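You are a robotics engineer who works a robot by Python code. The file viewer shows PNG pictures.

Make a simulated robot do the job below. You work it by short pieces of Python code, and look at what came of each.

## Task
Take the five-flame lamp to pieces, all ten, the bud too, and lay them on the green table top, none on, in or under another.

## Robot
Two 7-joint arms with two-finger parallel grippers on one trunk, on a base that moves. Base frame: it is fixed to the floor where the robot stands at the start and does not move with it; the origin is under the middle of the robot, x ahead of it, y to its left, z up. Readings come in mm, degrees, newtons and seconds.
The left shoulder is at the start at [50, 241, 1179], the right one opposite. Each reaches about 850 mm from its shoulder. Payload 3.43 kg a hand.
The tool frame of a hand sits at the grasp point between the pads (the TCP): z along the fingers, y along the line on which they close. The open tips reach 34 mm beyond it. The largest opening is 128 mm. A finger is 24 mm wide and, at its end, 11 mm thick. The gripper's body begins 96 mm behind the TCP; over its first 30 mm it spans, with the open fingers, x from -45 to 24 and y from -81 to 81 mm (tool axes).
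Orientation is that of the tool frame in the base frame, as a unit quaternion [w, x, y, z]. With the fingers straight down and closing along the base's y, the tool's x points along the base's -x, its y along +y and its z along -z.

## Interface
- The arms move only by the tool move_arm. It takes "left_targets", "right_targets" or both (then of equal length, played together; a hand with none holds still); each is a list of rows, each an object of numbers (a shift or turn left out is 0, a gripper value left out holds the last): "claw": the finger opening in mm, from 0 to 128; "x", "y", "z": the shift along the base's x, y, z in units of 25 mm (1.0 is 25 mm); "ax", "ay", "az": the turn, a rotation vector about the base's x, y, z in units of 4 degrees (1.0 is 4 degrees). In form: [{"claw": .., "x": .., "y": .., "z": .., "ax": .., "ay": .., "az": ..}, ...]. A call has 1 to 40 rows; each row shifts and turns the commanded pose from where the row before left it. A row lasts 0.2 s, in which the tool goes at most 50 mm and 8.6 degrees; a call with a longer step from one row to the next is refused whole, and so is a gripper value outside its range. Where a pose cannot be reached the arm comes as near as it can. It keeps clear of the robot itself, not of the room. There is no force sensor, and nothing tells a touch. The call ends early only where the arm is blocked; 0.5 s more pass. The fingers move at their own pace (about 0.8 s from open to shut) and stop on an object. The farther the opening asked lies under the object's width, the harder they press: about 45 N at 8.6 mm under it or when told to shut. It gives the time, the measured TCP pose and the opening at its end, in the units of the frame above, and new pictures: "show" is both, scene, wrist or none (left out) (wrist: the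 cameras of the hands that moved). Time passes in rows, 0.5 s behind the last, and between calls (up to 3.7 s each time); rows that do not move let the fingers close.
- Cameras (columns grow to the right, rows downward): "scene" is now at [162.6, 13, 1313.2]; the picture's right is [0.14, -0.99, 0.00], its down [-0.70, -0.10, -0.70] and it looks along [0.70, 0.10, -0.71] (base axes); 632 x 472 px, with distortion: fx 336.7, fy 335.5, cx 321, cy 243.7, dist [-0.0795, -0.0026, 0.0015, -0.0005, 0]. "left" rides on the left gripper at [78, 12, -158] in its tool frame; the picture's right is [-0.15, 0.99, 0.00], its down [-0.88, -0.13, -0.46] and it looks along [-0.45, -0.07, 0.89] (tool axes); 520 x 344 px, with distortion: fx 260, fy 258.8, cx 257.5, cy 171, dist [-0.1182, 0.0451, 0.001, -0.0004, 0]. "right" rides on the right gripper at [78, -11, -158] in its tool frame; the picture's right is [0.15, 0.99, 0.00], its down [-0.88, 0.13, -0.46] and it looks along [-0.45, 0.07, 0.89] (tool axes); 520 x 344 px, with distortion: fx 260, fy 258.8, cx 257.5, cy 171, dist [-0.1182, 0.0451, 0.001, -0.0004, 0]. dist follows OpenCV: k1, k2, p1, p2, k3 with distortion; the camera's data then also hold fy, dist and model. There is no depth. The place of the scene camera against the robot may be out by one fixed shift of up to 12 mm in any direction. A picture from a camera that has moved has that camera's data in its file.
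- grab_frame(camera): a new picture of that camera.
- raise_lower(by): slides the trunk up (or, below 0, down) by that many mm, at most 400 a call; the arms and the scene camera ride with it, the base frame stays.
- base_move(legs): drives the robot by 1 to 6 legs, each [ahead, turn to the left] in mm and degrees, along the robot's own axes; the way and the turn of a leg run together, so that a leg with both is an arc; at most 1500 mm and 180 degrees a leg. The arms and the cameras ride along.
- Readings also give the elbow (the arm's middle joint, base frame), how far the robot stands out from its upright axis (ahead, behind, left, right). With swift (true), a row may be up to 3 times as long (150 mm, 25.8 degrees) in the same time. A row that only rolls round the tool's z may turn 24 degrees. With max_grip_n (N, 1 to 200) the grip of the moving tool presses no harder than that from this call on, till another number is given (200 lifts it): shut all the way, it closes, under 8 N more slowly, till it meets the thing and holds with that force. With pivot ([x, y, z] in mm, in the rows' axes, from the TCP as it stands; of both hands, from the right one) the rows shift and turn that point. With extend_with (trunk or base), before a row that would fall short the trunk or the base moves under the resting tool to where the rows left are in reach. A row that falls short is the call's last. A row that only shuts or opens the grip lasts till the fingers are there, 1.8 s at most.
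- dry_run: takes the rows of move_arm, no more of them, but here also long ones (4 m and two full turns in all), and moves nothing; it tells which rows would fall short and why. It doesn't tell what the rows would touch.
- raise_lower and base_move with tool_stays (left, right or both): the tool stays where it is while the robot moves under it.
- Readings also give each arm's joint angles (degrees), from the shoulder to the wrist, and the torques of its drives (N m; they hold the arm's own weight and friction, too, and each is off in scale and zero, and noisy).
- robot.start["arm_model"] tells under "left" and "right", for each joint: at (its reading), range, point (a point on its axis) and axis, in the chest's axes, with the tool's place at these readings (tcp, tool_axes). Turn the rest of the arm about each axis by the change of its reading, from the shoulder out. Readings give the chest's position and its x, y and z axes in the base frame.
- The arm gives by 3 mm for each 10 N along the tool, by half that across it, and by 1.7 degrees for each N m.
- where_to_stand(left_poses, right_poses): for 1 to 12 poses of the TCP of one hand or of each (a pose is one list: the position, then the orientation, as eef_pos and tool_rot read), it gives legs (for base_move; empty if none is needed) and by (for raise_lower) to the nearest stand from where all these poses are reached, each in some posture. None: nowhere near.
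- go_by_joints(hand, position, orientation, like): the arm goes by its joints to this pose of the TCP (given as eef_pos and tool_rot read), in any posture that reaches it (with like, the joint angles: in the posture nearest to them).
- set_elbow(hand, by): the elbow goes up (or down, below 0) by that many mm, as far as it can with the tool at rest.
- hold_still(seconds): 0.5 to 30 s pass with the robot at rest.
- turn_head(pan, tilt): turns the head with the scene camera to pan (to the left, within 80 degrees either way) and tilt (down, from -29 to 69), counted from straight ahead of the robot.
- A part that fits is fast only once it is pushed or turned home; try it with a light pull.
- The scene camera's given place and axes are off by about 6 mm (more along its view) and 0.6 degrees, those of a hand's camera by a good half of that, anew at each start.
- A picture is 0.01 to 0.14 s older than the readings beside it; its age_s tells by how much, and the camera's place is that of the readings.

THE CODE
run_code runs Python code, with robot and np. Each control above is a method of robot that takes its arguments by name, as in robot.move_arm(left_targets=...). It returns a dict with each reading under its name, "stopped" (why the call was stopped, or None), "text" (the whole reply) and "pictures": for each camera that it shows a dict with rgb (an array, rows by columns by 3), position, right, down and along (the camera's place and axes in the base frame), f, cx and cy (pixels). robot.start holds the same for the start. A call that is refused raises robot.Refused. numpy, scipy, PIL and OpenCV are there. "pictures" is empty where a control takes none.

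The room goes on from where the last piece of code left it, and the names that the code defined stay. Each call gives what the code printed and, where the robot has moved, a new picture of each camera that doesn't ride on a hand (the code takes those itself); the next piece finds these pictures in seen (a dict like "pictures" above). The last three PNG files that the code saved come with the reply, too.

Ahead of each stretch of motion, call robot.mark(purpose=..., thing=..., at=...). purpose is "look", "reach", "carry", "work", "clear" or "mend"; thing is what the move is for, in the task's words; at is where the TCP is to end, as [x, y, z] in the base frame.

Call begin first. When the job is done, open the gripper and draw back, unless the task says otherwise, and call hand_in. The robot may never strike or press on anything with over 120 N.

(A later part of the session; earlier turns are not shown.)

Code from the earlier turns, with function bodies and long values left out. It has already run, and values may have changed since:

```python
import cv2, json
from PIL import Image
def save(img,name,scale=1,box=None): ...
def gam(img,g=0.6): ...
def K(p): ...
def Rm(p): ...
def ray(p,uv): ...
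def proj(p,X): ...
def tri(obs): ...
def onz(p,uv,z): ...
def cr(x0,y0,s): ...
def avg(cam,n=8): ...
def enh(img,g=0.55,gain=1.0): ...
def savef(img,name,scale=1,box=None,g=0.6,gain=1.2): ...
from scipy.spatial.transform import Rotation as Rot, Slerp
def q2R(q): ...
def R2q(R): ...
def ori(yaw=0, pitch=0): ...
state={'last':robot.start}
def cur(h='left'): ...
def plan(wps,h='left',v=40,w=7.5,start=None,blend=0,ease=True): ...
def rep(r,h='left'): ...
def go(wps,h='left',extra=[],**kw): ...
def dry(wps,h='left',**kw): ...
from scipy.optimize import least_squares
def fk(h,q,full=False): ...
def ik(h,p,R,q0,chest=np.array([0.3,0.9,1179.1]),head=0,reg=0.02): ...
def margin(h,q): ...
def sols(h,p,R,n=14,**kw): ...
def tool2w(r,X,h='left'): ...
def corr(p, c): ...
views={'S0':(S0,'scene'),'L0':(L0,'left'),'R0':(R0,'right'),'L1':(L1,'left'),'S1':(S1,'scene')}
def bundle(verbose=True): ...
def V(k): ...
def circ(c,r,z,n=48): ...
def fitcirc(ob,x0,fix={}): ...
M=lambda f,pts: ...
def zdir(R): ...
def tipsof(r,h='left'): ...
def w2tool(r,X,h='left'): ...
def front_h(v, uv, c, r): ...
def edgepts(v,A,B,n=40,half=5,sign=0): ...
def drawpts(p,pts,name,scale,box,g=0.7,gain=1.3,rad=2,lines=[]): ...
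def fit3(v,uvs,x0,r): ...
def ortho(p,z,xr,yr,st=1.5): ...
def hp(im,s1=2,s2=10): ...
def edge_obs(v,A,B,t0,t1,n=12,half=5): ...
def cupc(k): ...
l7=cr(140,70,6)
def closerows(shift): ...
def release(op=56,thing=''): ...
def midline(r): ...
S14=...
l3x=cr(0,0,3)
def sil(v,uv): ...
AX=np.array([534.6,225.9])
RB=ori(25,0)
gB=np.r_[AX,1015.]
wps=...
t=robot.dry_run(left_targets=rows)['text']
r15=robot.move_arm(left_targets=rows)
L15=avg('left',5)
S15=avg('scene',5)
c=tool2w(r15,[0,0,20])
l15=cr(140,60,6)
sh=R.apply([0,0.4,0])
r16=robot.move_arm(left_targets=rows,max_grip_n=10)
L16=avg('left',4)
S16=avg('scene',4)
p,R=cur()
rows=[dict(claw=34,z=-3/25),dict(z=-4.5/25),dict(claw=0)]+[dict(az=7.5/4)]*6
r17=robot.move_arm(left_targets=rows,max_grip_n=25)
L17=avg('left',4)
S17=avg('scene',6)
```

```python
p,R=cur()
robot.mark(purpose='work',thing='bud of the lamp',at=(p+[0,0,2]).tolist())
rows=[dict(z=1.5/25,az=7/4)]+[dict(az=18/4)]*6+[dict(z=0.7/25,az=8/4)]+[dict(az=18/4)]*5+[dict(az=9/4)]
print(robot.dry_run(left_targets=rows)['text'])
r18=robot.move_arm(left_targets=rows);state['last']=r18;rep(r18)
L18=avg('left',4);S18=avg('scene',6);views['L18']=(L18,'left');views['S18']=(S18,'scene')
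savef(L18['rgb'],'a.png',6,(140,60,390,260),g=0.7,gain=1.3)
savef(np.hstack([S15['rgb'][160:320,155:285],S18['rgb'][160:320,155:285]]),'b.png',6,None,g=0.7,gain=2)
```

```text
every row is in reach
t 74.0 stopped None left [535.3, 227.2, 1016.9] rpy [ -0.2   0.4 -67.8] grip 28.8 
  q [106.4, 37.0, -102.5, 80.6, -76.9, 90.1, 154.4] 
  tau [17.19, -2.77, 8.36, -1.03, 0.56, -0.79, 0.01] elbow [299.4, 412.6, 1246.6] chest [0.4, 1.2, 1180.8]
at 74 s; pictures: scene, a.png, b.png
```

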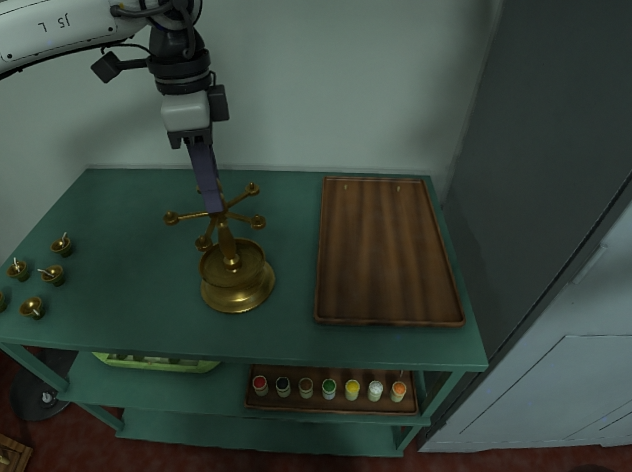

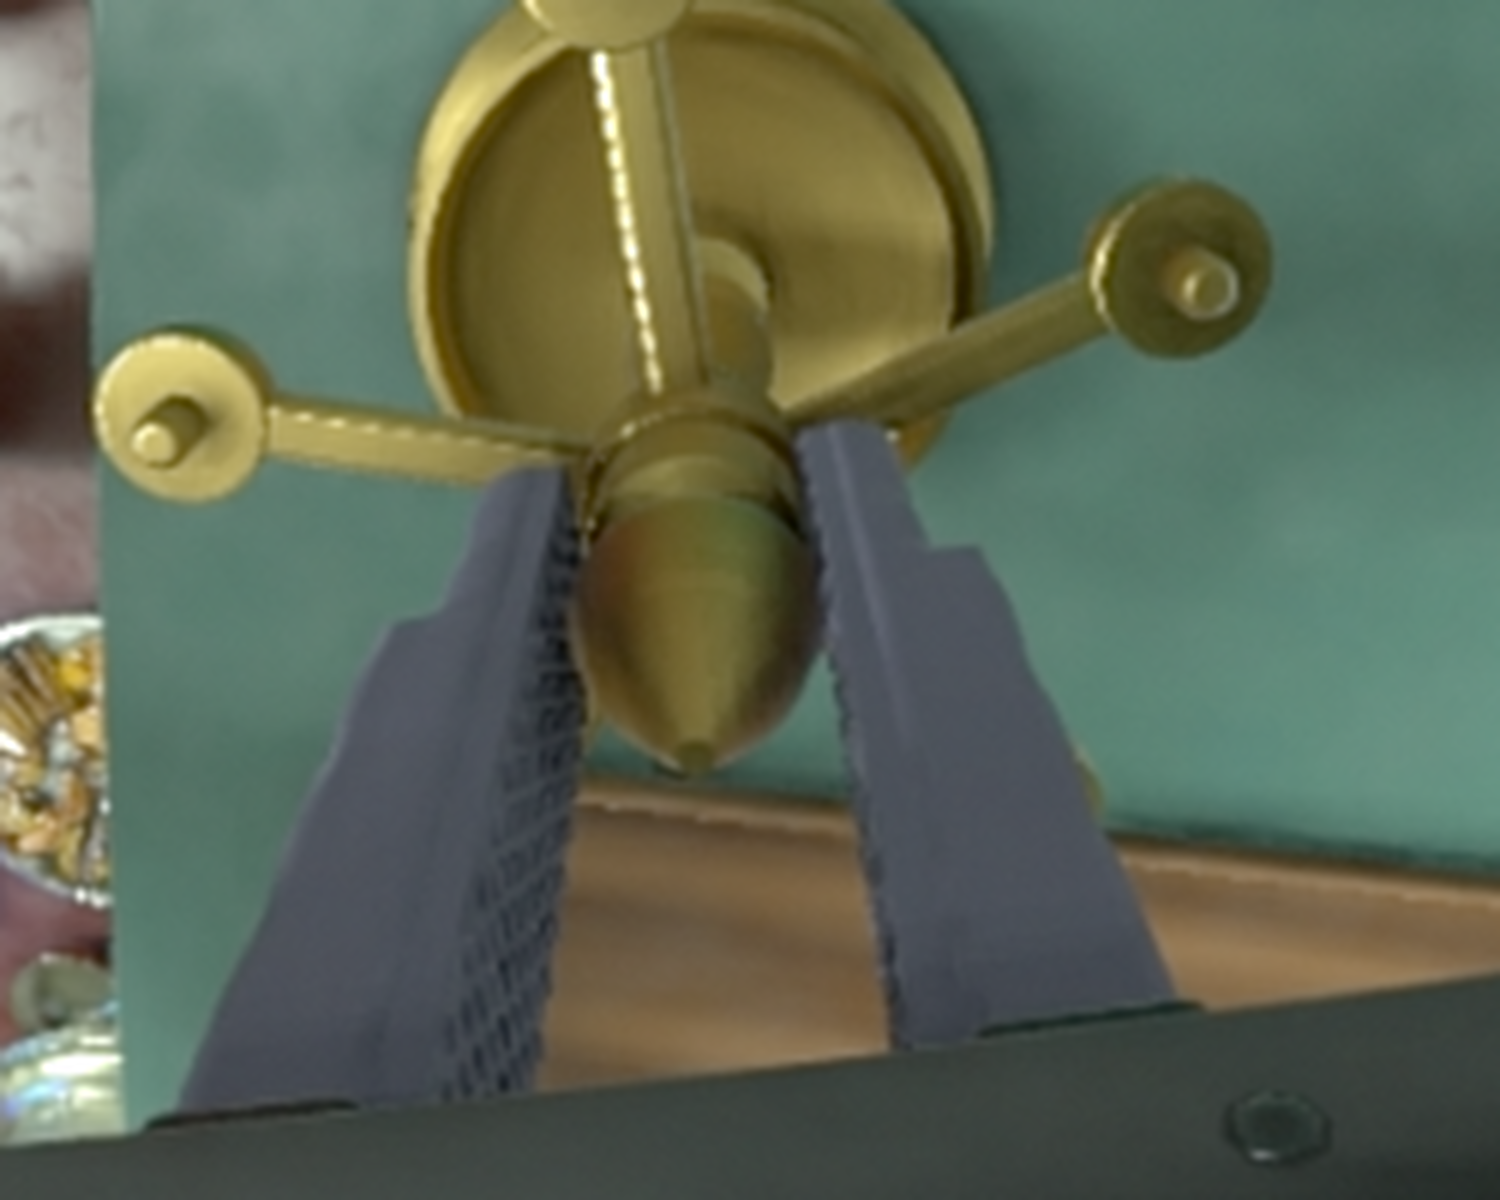

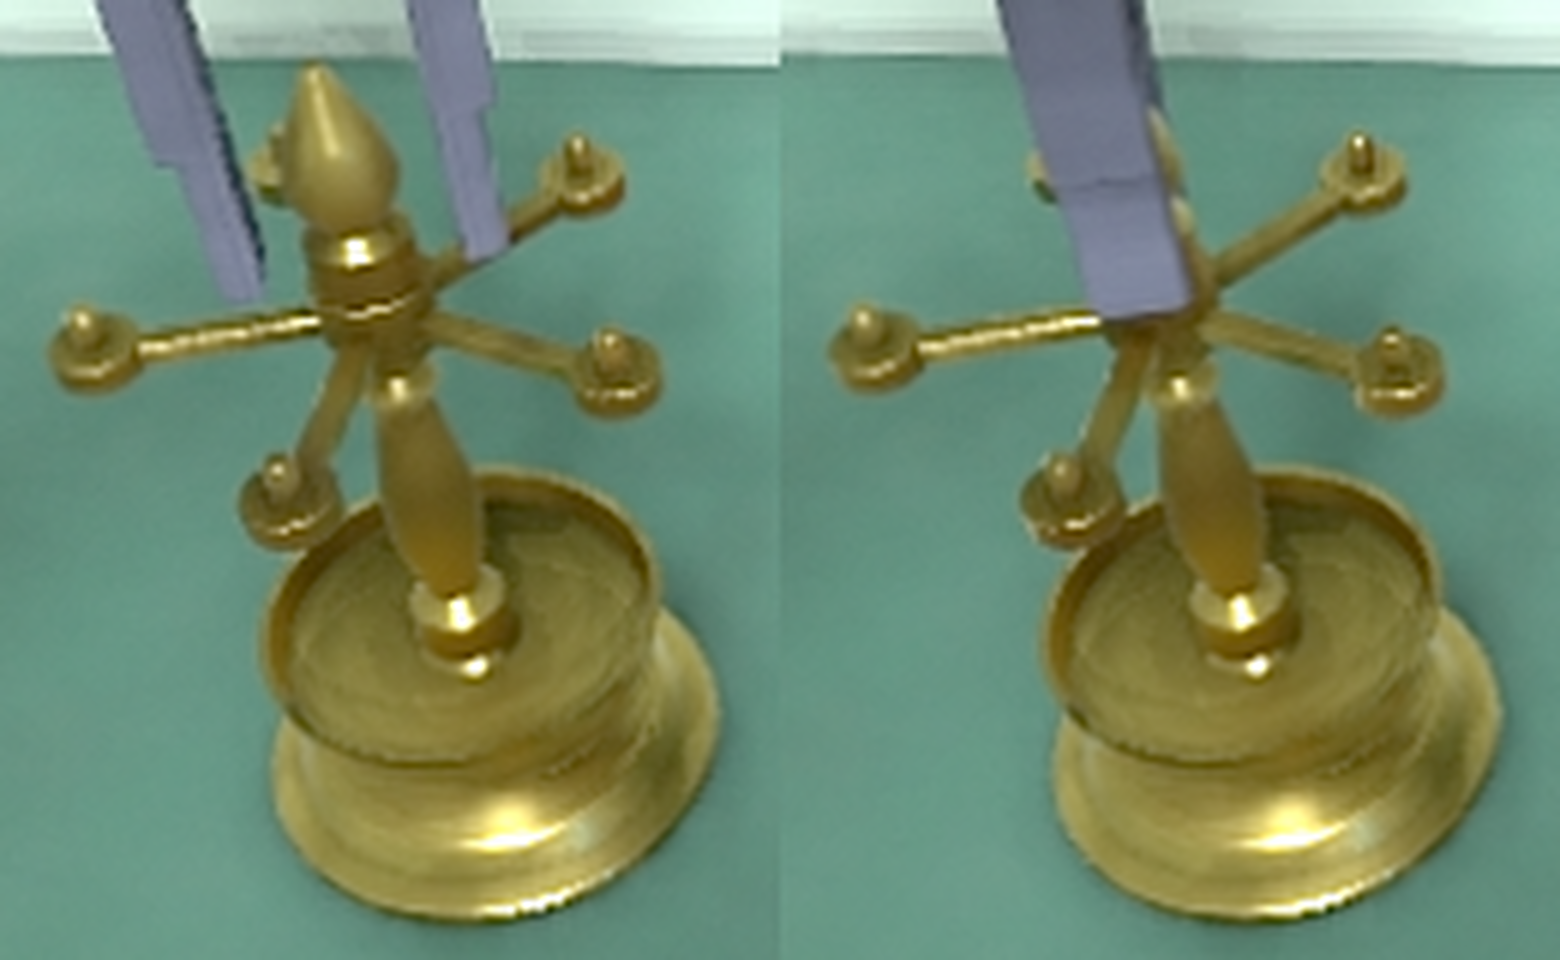

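```python
L18=avg('left',12)
ims=[enh(p['rgb'][118:152,232:282],0.7,1.5) for p in (L15,L16,L17,L18)]
ims=[cv2.resize(i,None,fx=15,fy=15,interpolation=cv2.INTER_LANCZOS4) for i in ims]
Image.fromarray(np.clip(np.vstack([np.hstack(ims[:2]),np.hstack(ims[2:])]),0,255).astype(np.uint8)).save('a.png')
def jac(h,q):
    P,Rt=fk(h,q);J=[]
    for i in range(7):
        qq=np.array(q,float);qq[i]+=0.01;P2,R2=fk(h,qq);J.append(np.r_[(P2-P)/1000,Rot.from_matrix(R2@Rt.T).as_rotvec()]/np.radians(0.01))
    return np.array(J)
def force(r,r0):
    J=jac('left',r['left_joint angles']);d=np.array(r['left_joint torques'])-r0['left_joint torques'];w=1/np.array([.5,.5,.3,.3,.07,.07,.05])
    return np.linalg.lstsq(J[:,:3]*w[:,None],d*w,rcond=None)[0]
for r in (r16,r17,r18): print(force(r,r15))
```

```text
[0.  0.1 8.9]
[-0.1 -2.5  0.7]
[ 0.7 -3.8  5. ]
at 74 s; pictures: a.png
```

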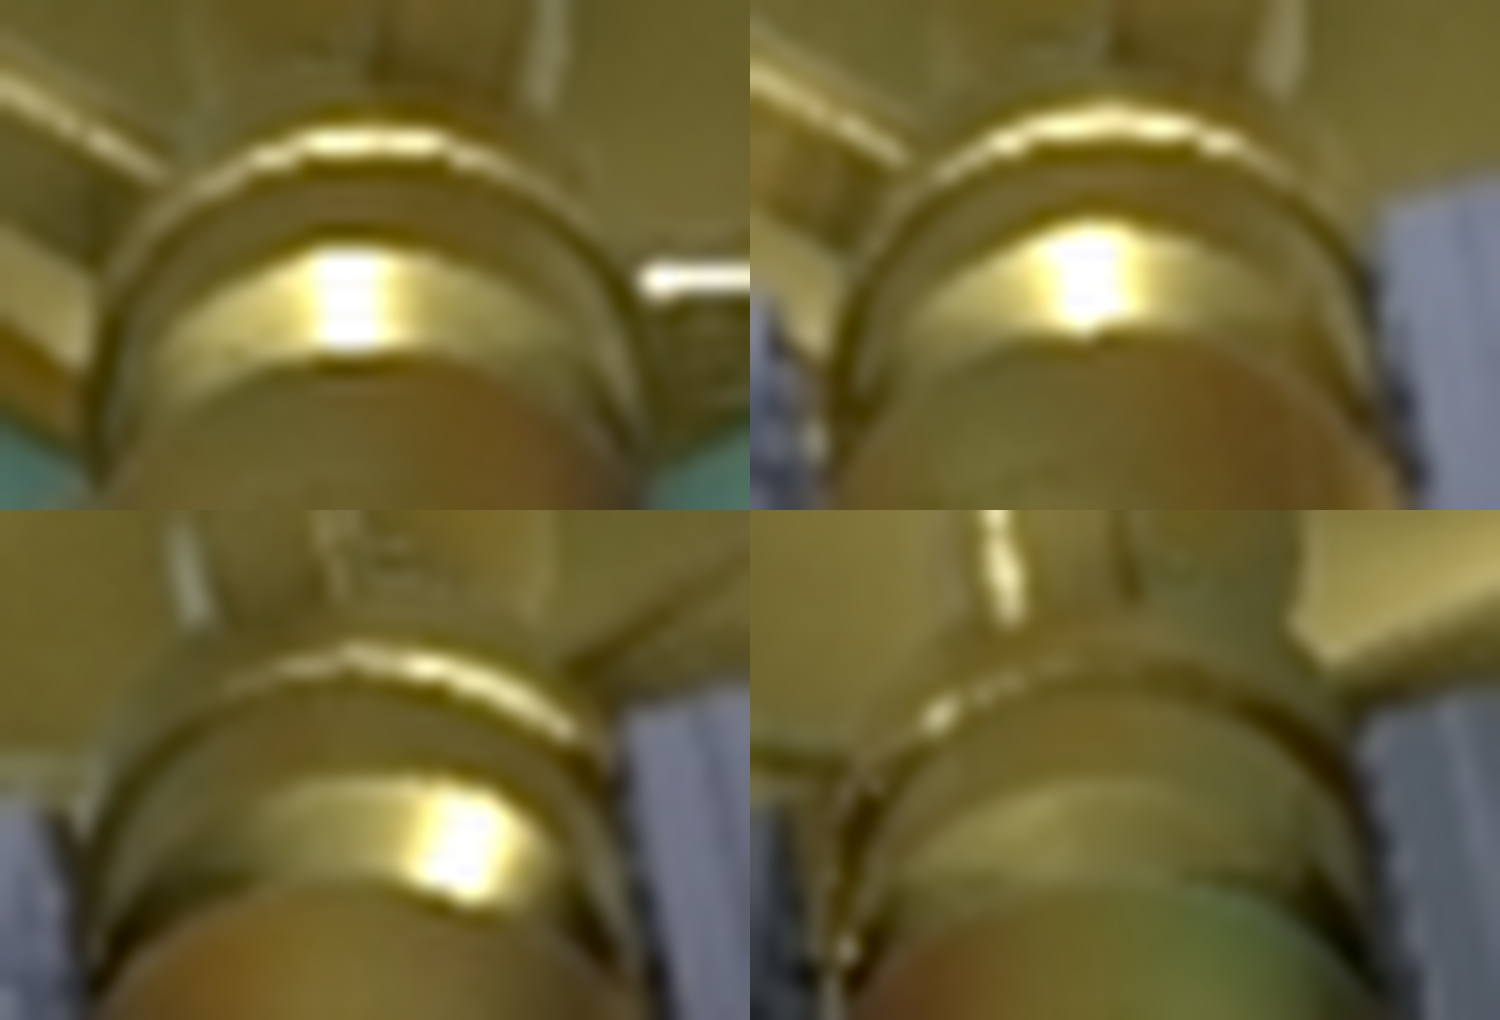

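```python
r19=robot.move_arm(left_targets=[dict(y=0.6/25,z=1.2/25),dict(z=1.3/25)]);state['last']=r19;rep(r19);print(force(r19,r15))
L19=avg('left',8);S19=avg('scene',4)
ims=[enh(p['rgb'][118:152,232:282],0.7,1.5) for p in (L18,L19)]
ims=[cv2.resize(i,None,fx=15,fy=15,interpolation=cv2.INTER_LANCZOS4) for i in ims]
Image.fromarray(np.clip(np.hstack(ims),0,255).astype(np.uint8)).save('a.png')
savef(np.hstack([S18['rgb'][160:320,155:285],S19['rgb'][160:320,155:285]]),'b.png',6,None,g=0.7,gain=2)
```

```text
t 74.5 stopped None left [535.3, 227.3, 1016.9] rpy [ -0.2   0.4 -67.8] grip 28.8 
  q [106.4, 37.1, -102.5, 80.7, -76.9, 90.1, 154.4] 
  tau [19.09, -1.27, 9.36, -1.54, 0.31, -0.36, -0.11] elbow [300.0, 413.9, 1248.9] chest [0.5, -0.2, 1180.8]
[ 0.  -1.8  9.6]
at 75 s; pictures: scene, a.png, b.png
```

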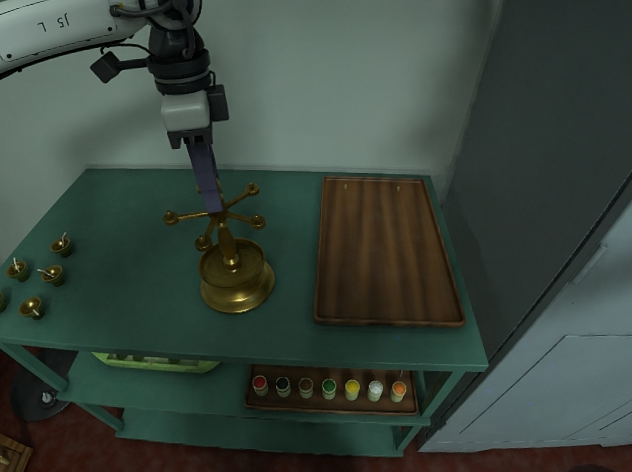

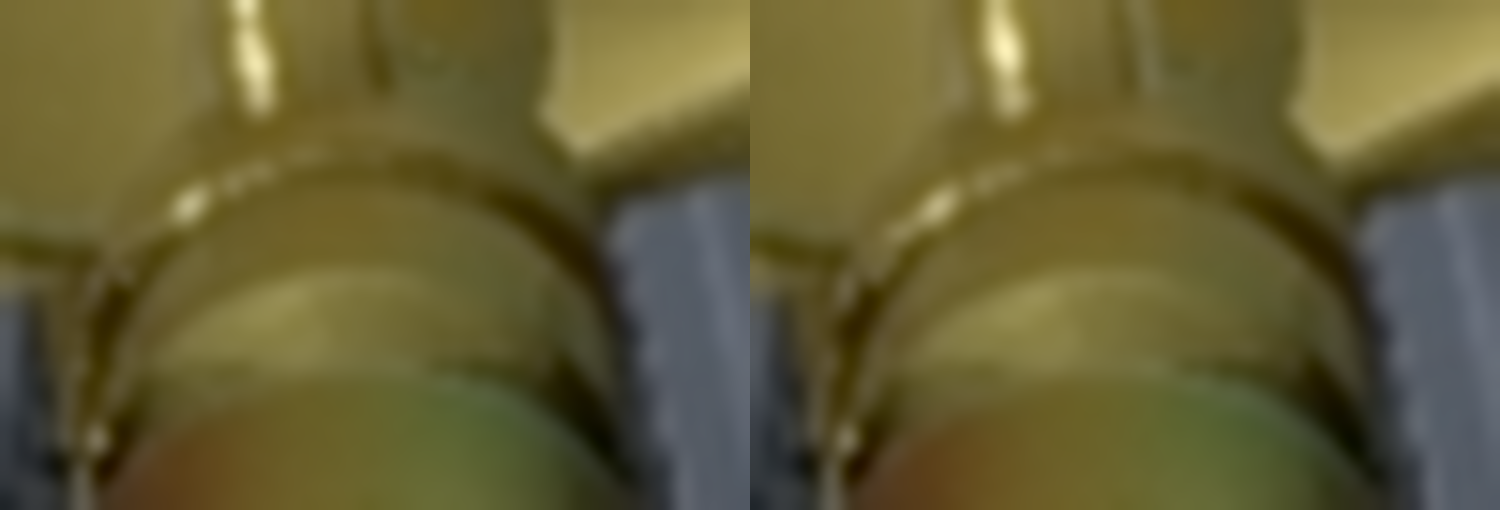

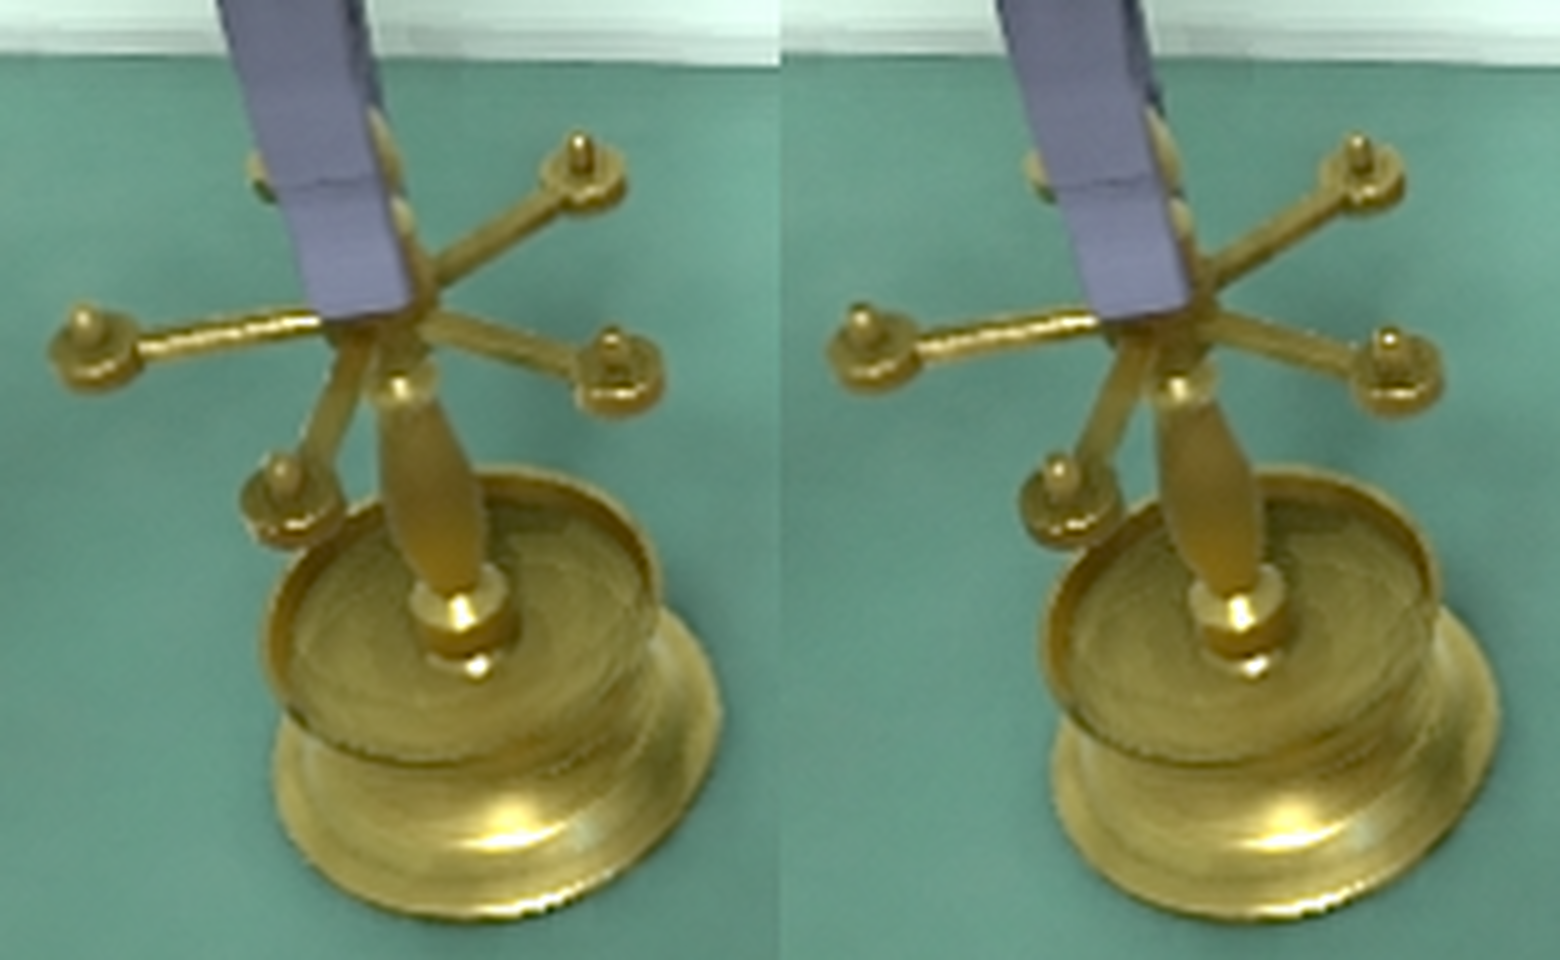

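```python
p,R=cur()
robot.mark(purpose='work',thing='bud of the lamp',at=(p+[0,0,-1]).tolist())
rows=[dict(z=-4/25,y=0.4/25,claw=42)]+[dict(az=-12/4)]+[dict(az=-23.5/4)]*12+[dict(az=-12/4)]
print(robot.dry_run(left_targets=rows)['text'])
rows.insert(1,dict(claw=43))
r20=robot.move_arm(left_targets=rows);state['last']=r20;rep(r20);print(force(r20,r15))
L20=avg('left',8);S20=avg('scene',8);views['L20']=(L20,'left');views['S20']=(S20,'scene')
savef(L20['rgb'],'a.png',6,(140,60,390,260),g=0.7,gain=1.3)
savef(np.hstack([S15['rgb'][160:235,185:245],S20['rgb'][160:235,185:245]]),'b.png',13,None,g=0.7,gain=2)
```

```text
every row is in reach
t 78.3 stopped None left [533.9, 226.2, 1015.5] rpy [ -0.    0.2 -14. ] grip 43.8 
  q [98.4, 37.9, -90.2, 80.6, -84.0, 96.1, -151.0] 
  tau [15.04, 0.33, 6.45, -0.27, -0.06, 0.06, -0.06] elbow [305.6, 415.6, 1218.9] chest [-1.0, -0.6, 1183.1]
[-0.4  0.5  1.3]
at 78 s; pictures: scene, a.png, b.png
```

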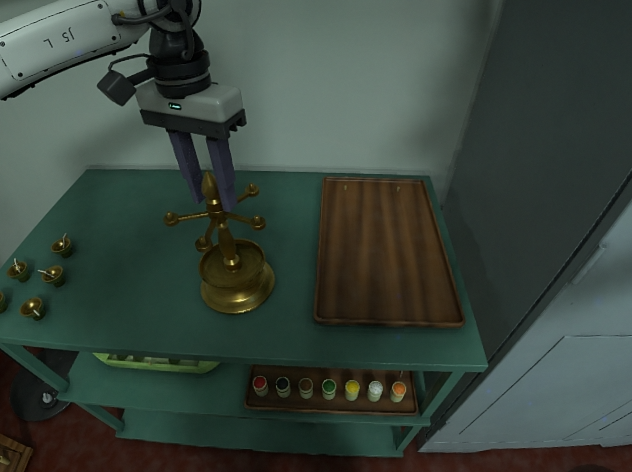

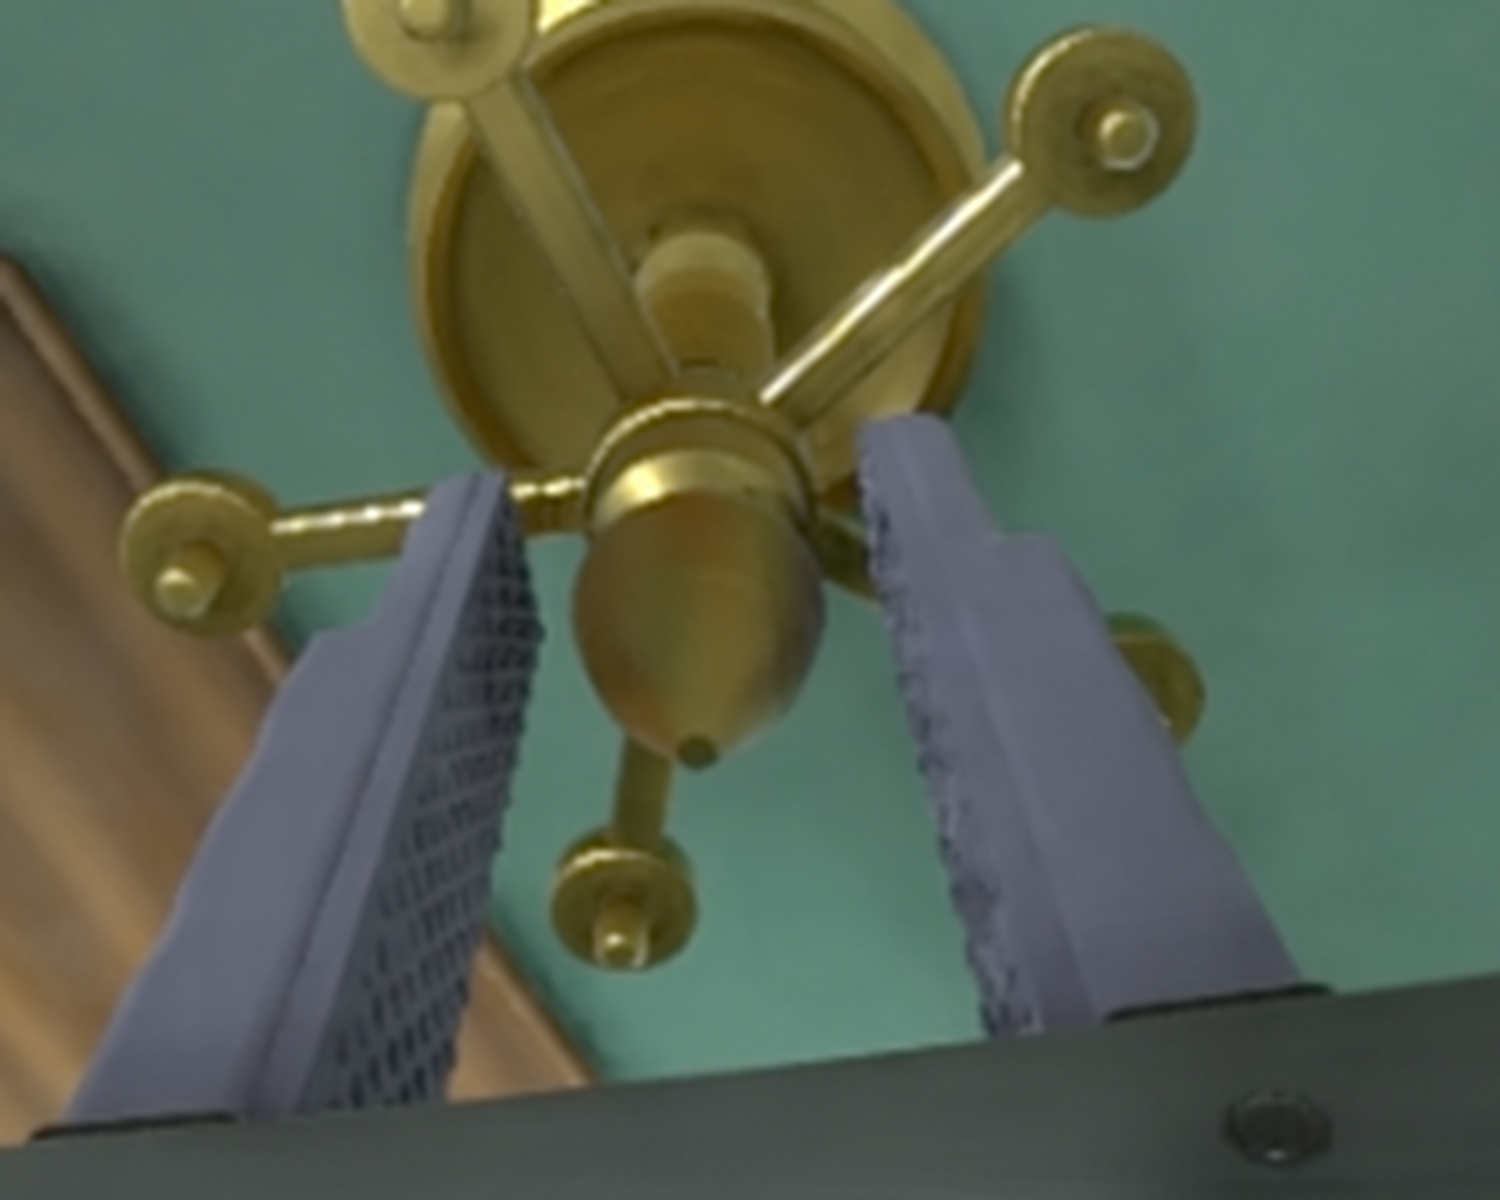

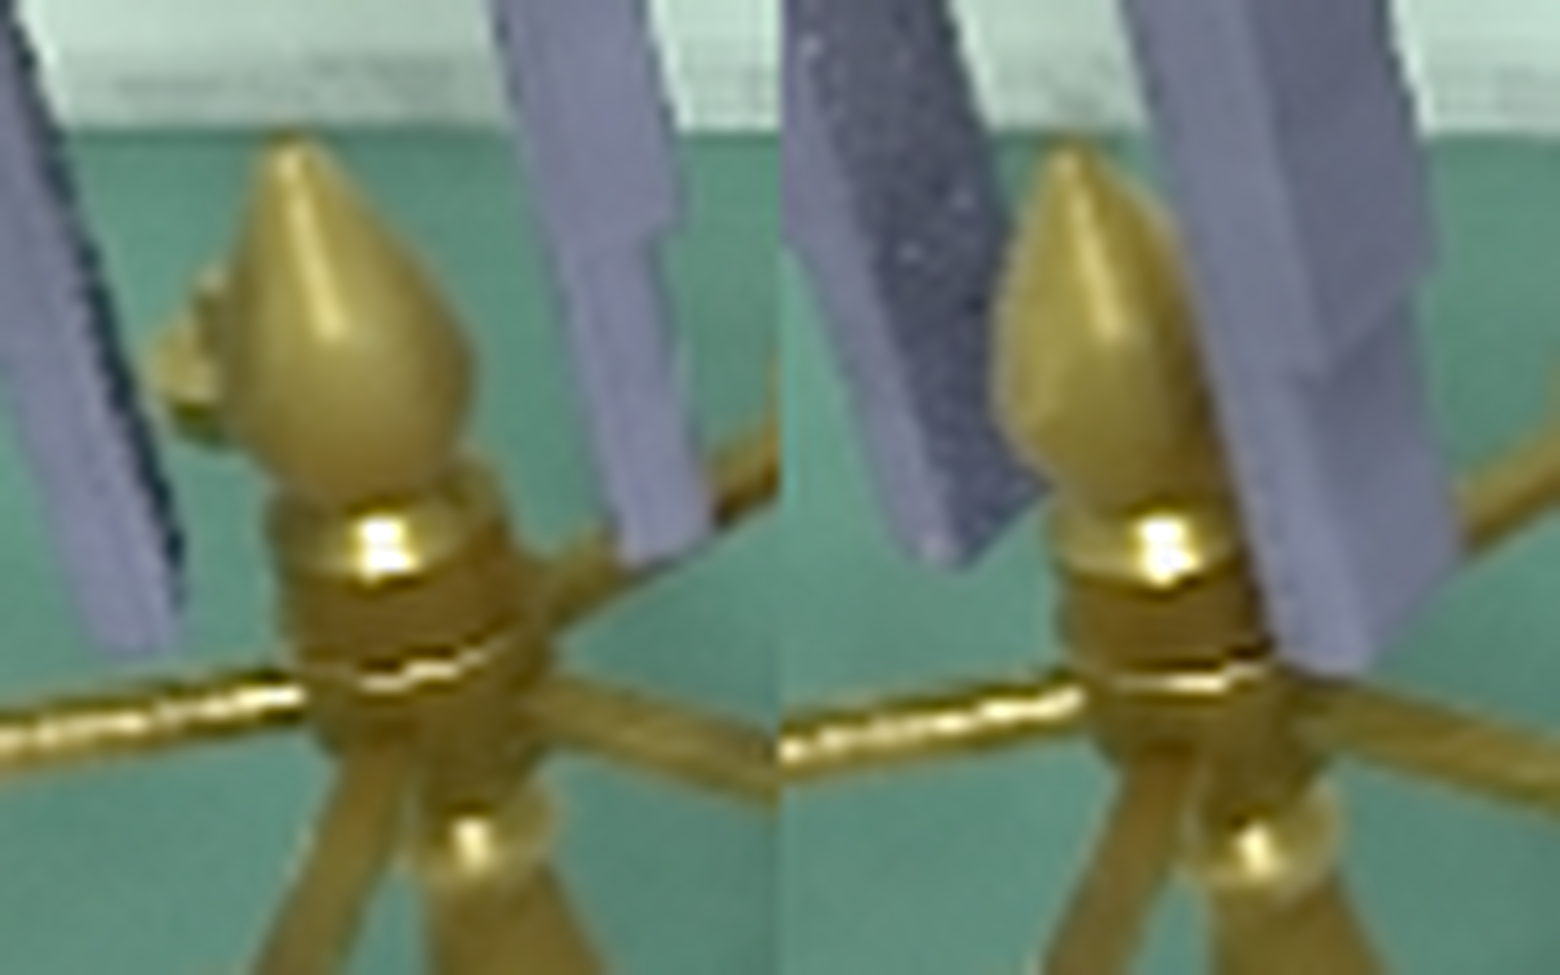

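```python
def reg(A,B,box,gm=0.7):
    f=lambda p:cv2.resize(enh(p['rgb'],gm,2).mean(2),None,fx=8,fy=8,interpolation=cv2.INTER_CUBIC)
    a=f(A);b=f(B);x0,y0,x1,y1=[int(v*8) for v in box];m=20
    res=cv2.matchTemplate(b[y0-m:y1+m,x0-m:x1+m],a[y0:y1,x0:x1],cv2.TM_CCOEFF_NORMED);_,mx,_,loc=cv2.minMaxLoc(res)
    return (np.array(loc)-m)/8,round(mx,2)
S20=avg('scene',16)
with np.printoptions(precision=2):
  for A,nm in ((S14,'S14'),(S15,'S15')):
    print(nm)
    for k,box in dict(cone=(209,197,218,206),budhl=(205,170,213,189),collar=(217,220,228,230),bossL=(162,209,180,227),bossR=(249,213,267,231),bossN=(194,234,213,253),sleeve=(224,254,241,274)).items():
        print('  ',k,reg(A,S20,box))
  print(proj(V('S15'),[[534.6,226,995],[534.6,226,996]]))
def budz(v,pins,tip):
    p=V(v)
    def model(x): 
        return {k:np.r_[x[:2]+72*np.array([np.cos(np.radians(x[3]+72*i)),np.sin(np.radians(x[3]+72*i))]),x[2]] for i,k in enumerate(['FL','L','N','R','FR'])}
    s=least_squares(lambda x:np.concatenate([proj(p,model(x)[k])[0]-l15(*uv) for k,uv in pins.items()]),[535,226,981,40]);x=s.x
    o,d=ray(p,l15(*tip));t=((x[:2]-o[:2])@d[:2])/(d[:2]@d[:2]);X=o+t*d
    print(v,np.round(x,2).tolist(),np.abs(s.fun).max().round(2),'tip above pins',round(X[2]-x[2],2),X)
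budz('L15',dict(R=(205,247),L=(1238,477),FL=(885,925)),(700,748))
budz('L20',dict(L=(1127,135),R=(178,592),FR=(620,945),N=(428,10)),(697,752))
budz('L16',dict(R=(207,243),L=(1227,468)),(694,728))
budz('L17',dict(FR=(156,503),N=(1190,235)),(697,760))
budz('L18',dict(N=(152,443),FL=(1208,289)),(694,757))
```

```text
S14
   cone (array([0.  , 0.38]), 0.96)
   budhl (array([-0.25,  0.38]), 0.84)
   collar (array([0.25, 0.75]), 0.97)
   bossL (array([0.25, 0.88]), 0.91)
   bossR (array([0.12, 1.  ]), 0.89)
   bossN (array([0.25, 0.88]), 0.92)
   sleeve (array([0.12, 0.62]), 0.9)
S15
   cone (array([0.12, 0.12]), 0.97)
   budhl (array([-0.25,  0.25]), 0.81)
   collar (array([0.25, 0.62]), 0.98)
   bossL (array([0.25, 0.75]), 0.92)
   bossR (array([0.12, 0.88]), 0.85)
   bossN (array([0.25, 0.62]), 0.88)
   sleeve (array([0.12, 0.38]), 0.91)
[[213.45 196.65]
 [213.31 196.13]]
L15 [533.54, 225.06, 982.44, 39.89] 0.15 tip above pins 62.68 [ 533.4  225.4 1045.1]
L20 [534.62, 227.06, 982.14, 39.68] 0.89 tip above pins 63.59 [ 534.6  227.  1045.7]
L16 [532.82, 225.05, 983.0, 39.97] 0.0 tip above pins 61.74 [ 532.8  225.3 1044.7]
L17 [532.52, 225.47, 982.32, 40.46] 0.0 tip above pins 61.26 [ 532.6  225.4 1043.6]
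L18 [534.89, 226.39, 982.72, 40.38] 0.0 tip above pins 62.55 [ 535.2  226.5 1045.3]
at 78 s; pictures: none, as the robot has not moved
```

```python
def stroke(total,lift1=2.5,lift2=1.2,grip=25,step=21):
    n=int(np.ceil((total-16)/step));a=(total-16)/n
    rows=[dict(claw=0),dict(z=lift1/25,az=2)]+[dict(az=a/4)]*(n//2)+[dict(z=lift2/25,az=2)]+[dict(az=a/4)]*(n-n//2)
    r=robot.move_arm(left_targets=rows,max_grip_n=grip);state['last']=r;rep(r);print('F',force(r,r15));return r
def back(total,dz=-2.5,op=43):
    n=int(np.ceil((total-12)/23.5));a=(total-12)/n
    rows=[dict(z=dz/25,claw=op-1),dict(claw=op),dict(az=-12/4)]+[dict(az=-a/4)]*n
    r=robot.move_arm(left_targets=rows);state['last']=r;rep(r);print('F',force(r,r15));return r
p,R=cur()
robot.mark(purpose='work',thing='bud of the lamp',at=(p+[0,0,3]).tolist())
r21=stroke(310)
L21=avg('left',6);views['L21']=(L21,'left')
savef(L21['rgb'],'a.png',6,(140,60,390,260),g=0.7,gain=1.3)
```

```text
t 83.0 stopped None left [534.0, 225.2, 1017.9] rpy [ -0.1   0.2 -64. ] grip 28.3 
  q [106.6, 37.1, -102.7, 80.6, -76.6, 89.9, 158.1] 
  tau [17.98, -0.88, 7.94, -2.09, -0.3, -0.27, -0.04] elbow [299.9, 415.7, 1249.5] chest [1.1, 0.0, 1180.6]
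F [1.5 0.4 6.5]
at 83 s; pictures: scene, a.png
```

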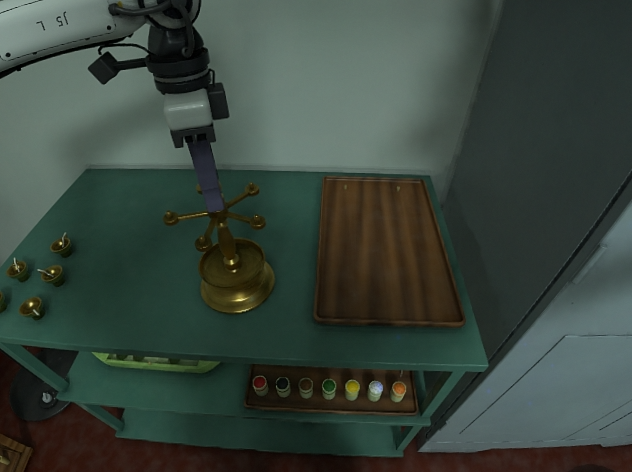

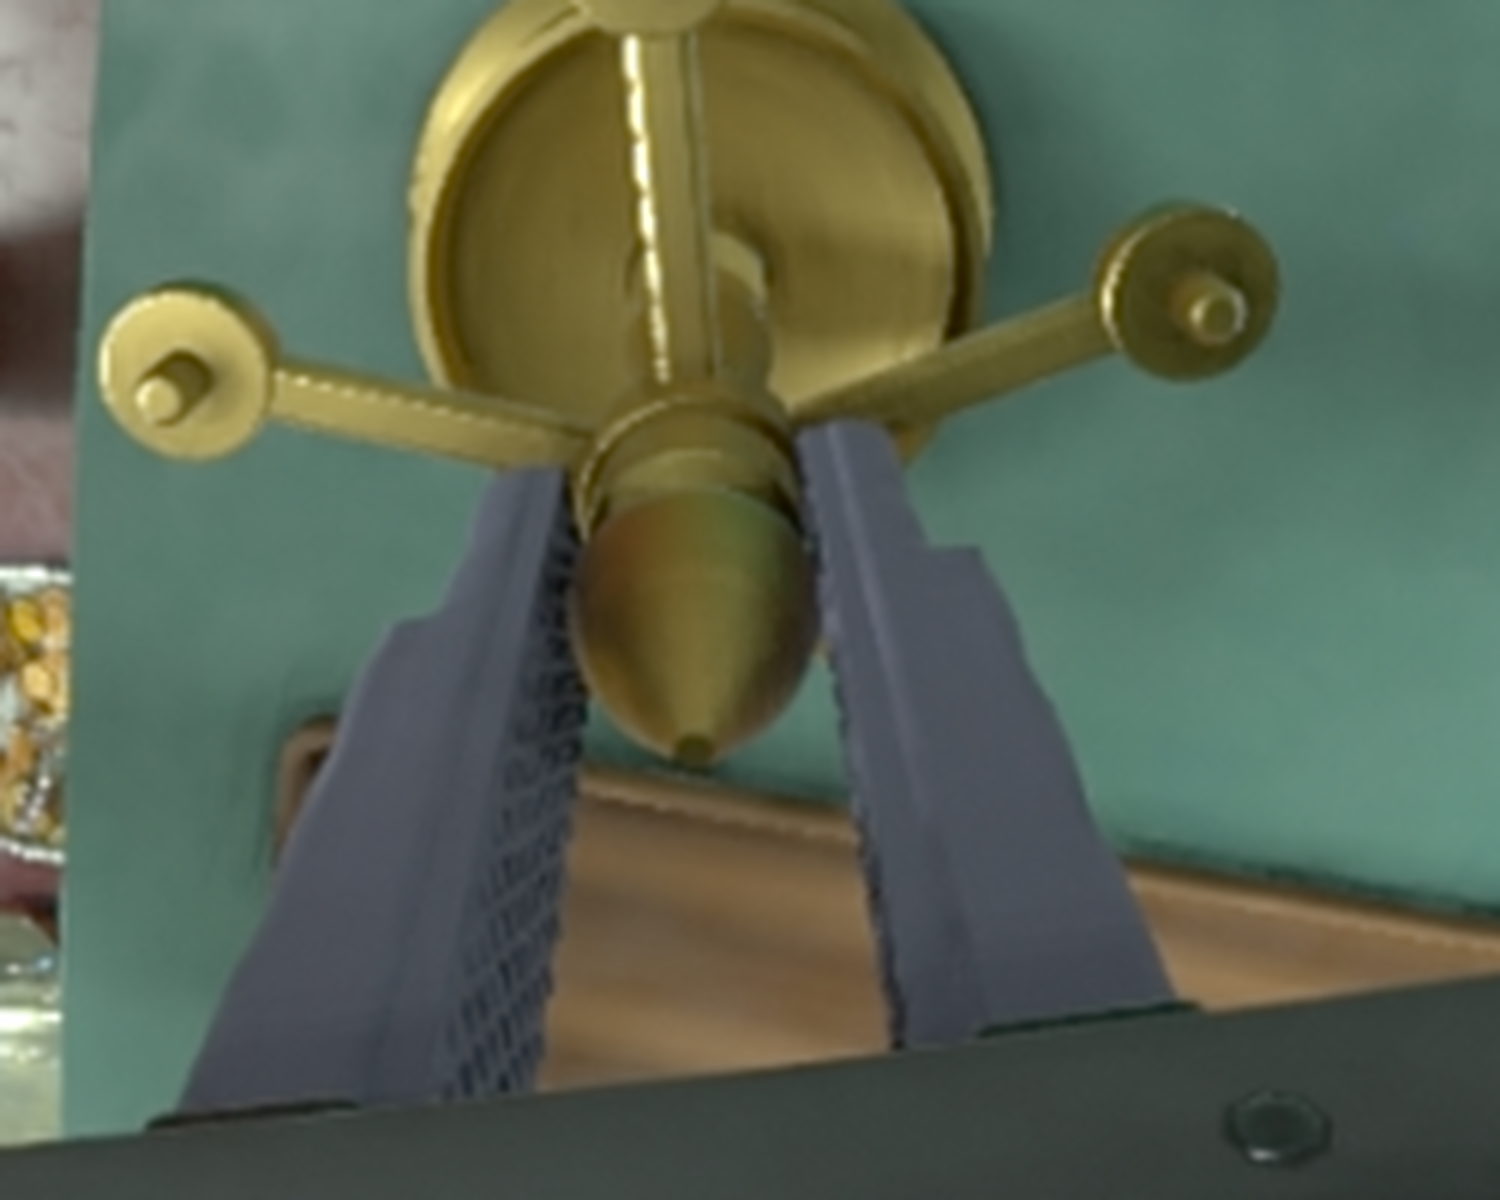

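```python
r22=back(312,dz=-2.7)
S22=avg('scene',12);L22=avg('left',4);views['L22']=(L22,'left')
def rise(S):
    with np.printoptions(precision=2):
        a={k:reg(S20,S,box) for k,box in dict(cone=(209,197,218,206),budhl=(205,170,213,189),collar=(217,220,228,230),bossL=(162,209,180,227),sleeve=(224,254,241,274)).items()};print(a)
        return -(a['cone'][0][1]+a['budhl'][0][1]-a['collar'][0][1]-a['sleeve'][0][1])/2/0.52
print('rise since S20',rise(S22))
savef(np.hstack([S20['rgb'][160:235,185:245],S22['rgb'][160:235,185:245]]),'b.png',13,None,g=0.7,gain=2)
```

```text
t 86.9 stopped None left [533.9, 225.3, 1017.6] rpy [ -0.4   0.1 -16. ] grip 43.5 
  q [99.4, 38.0, -91.1, 80.5, -83.1, 95.8, -153.0] 
  tau [13.92, -0.46, 6.39, -0.85, -0.05, -0.03, -0.12] elbow [303.9, 416.0, 1222.3] chest [1.6, 0.1, 1178.7]
F [-0.1  0.2 -0. ]
{'cone': (array([-0.75, -2.5 ]), 0.96), 'budhl': (array([-0.62, -1.88]), 0.8), 'collar': (array([-0.62, -1.62]), 0.97), 'bossL': (array([-0.88, -1.88]), 0.92), 'sleeve': (array([-0.38, -1.25]), 0.93)}
rise since S20 1.4423076923076923
at 87 s; pictures: scene, b.png
```

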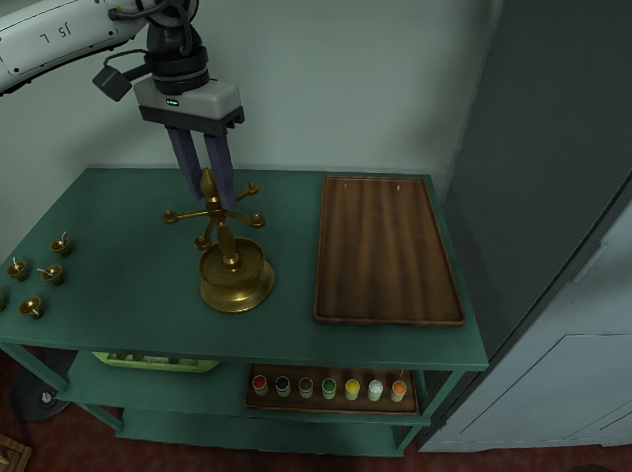

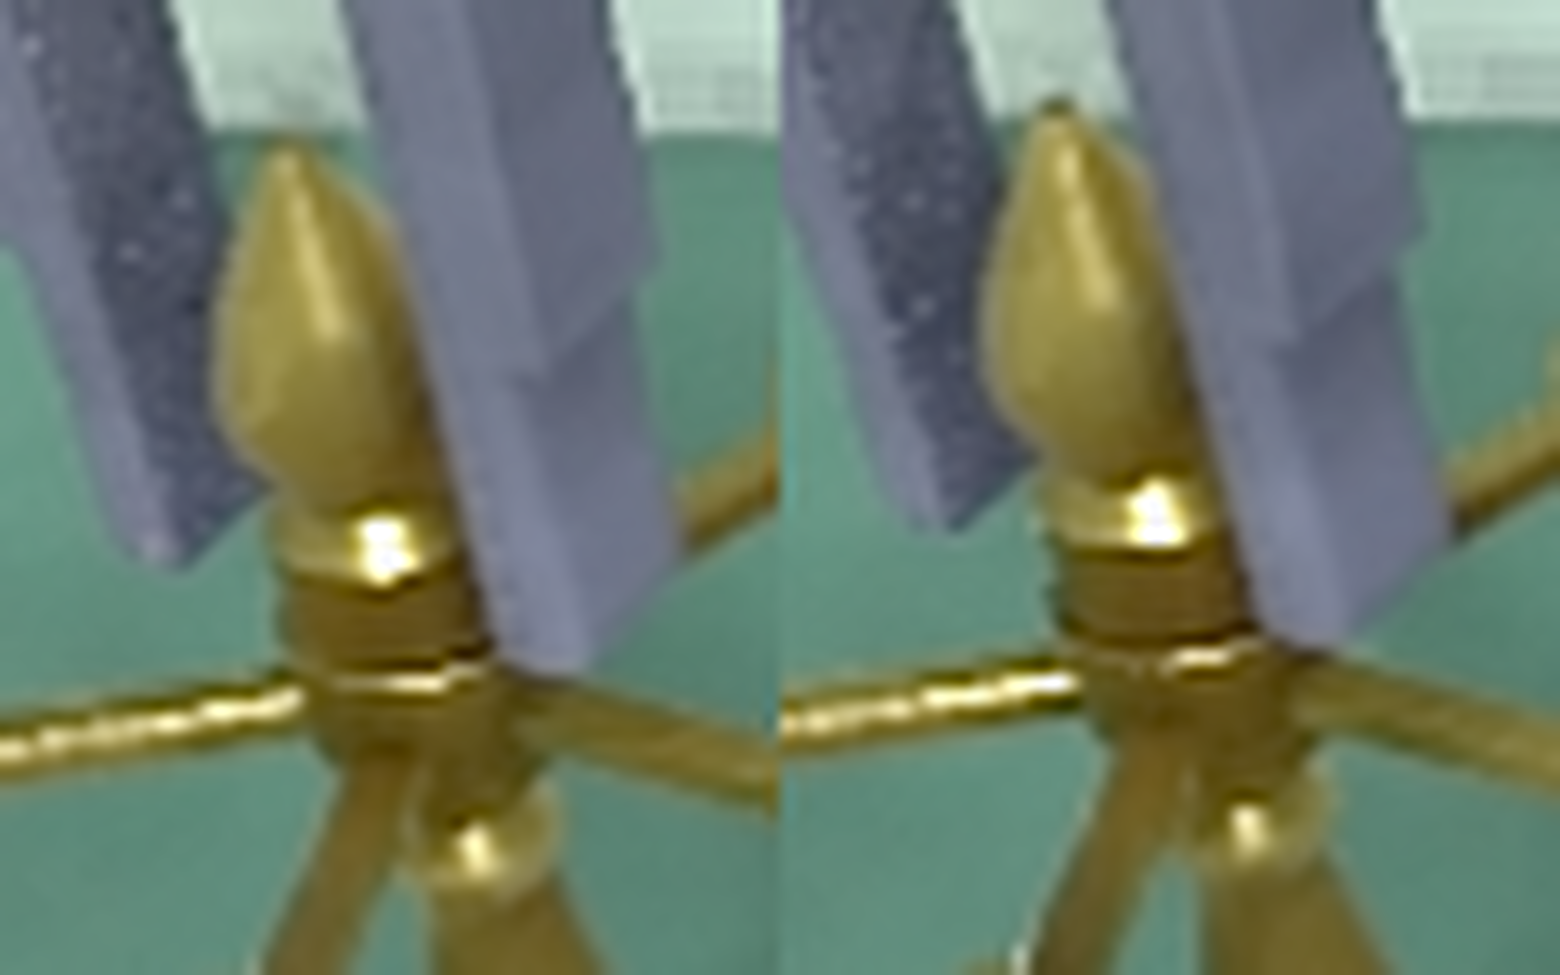

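```python
hist=[]
for i in range(2):
    z0=cur()[0][2]
    r=stroke(312,lift1=2.7);F=force(r,r15);hist.append((r,F))
    if F[2]<4.3 or i==1: break
    back(312,dz=-3.0)
L23=avg('left',6);views['L23']=(L23,'left')
savef(L23['rgb'],'a.png',6,(140,60,390,260),g=0.7,gain=1.3)
```

```text
t 91.7 stopped None left [535.7, 226.4, 1018.2] rpy [ -0.3   0.2 -63.9] grip 28.6 
  q [105.9, 37.0, -101.9, 80.4, -77.0, 90.4, 158.0] 
  tau [18.9, -1.63, 8.74, -2.14, -0.06, -0.6, 0.02] elbow [301.5, 411.8, 1250.3] chest [-0.4, -0.8, 1184.4]
F [ 1.9 -1.2  8. ]
t 95.6 stopped None left [535.9, 226.7, 1017.7] rpy [ -0.3   0.2 -16.2] grip 43.5 
  q [97.8, 38.0, -89.2, 80.5, -84.5, 96.5, -153.3] 
  tau [14.98, -0.33, 6.27, -0.56, 0.04, 0.05, -0.01] elbow [303.8, 416.1, 1221.8] chest [-0.7, -1.2, 1184.6]
F [-0.6  0.2  0.9]
t 100.4 stopped None left [535.0, 227.1, 1019.0] rpy [ -0.3   0.1 -64.1] grip 28.4 
  q [106.6, 37.1, -102.7, 80.5, -76.4, 89.9, 157.7] 
  tau [19.22, -0.59, 8.82, -2.47, -0.41, -0.22, -0.08] elbow [296.9, 415.2, 1254.3] chest [-0.2, -1.0, 1184.0]
F [1.7 0.9 9.4]
at 100 s; pictures: scene, a.png
```

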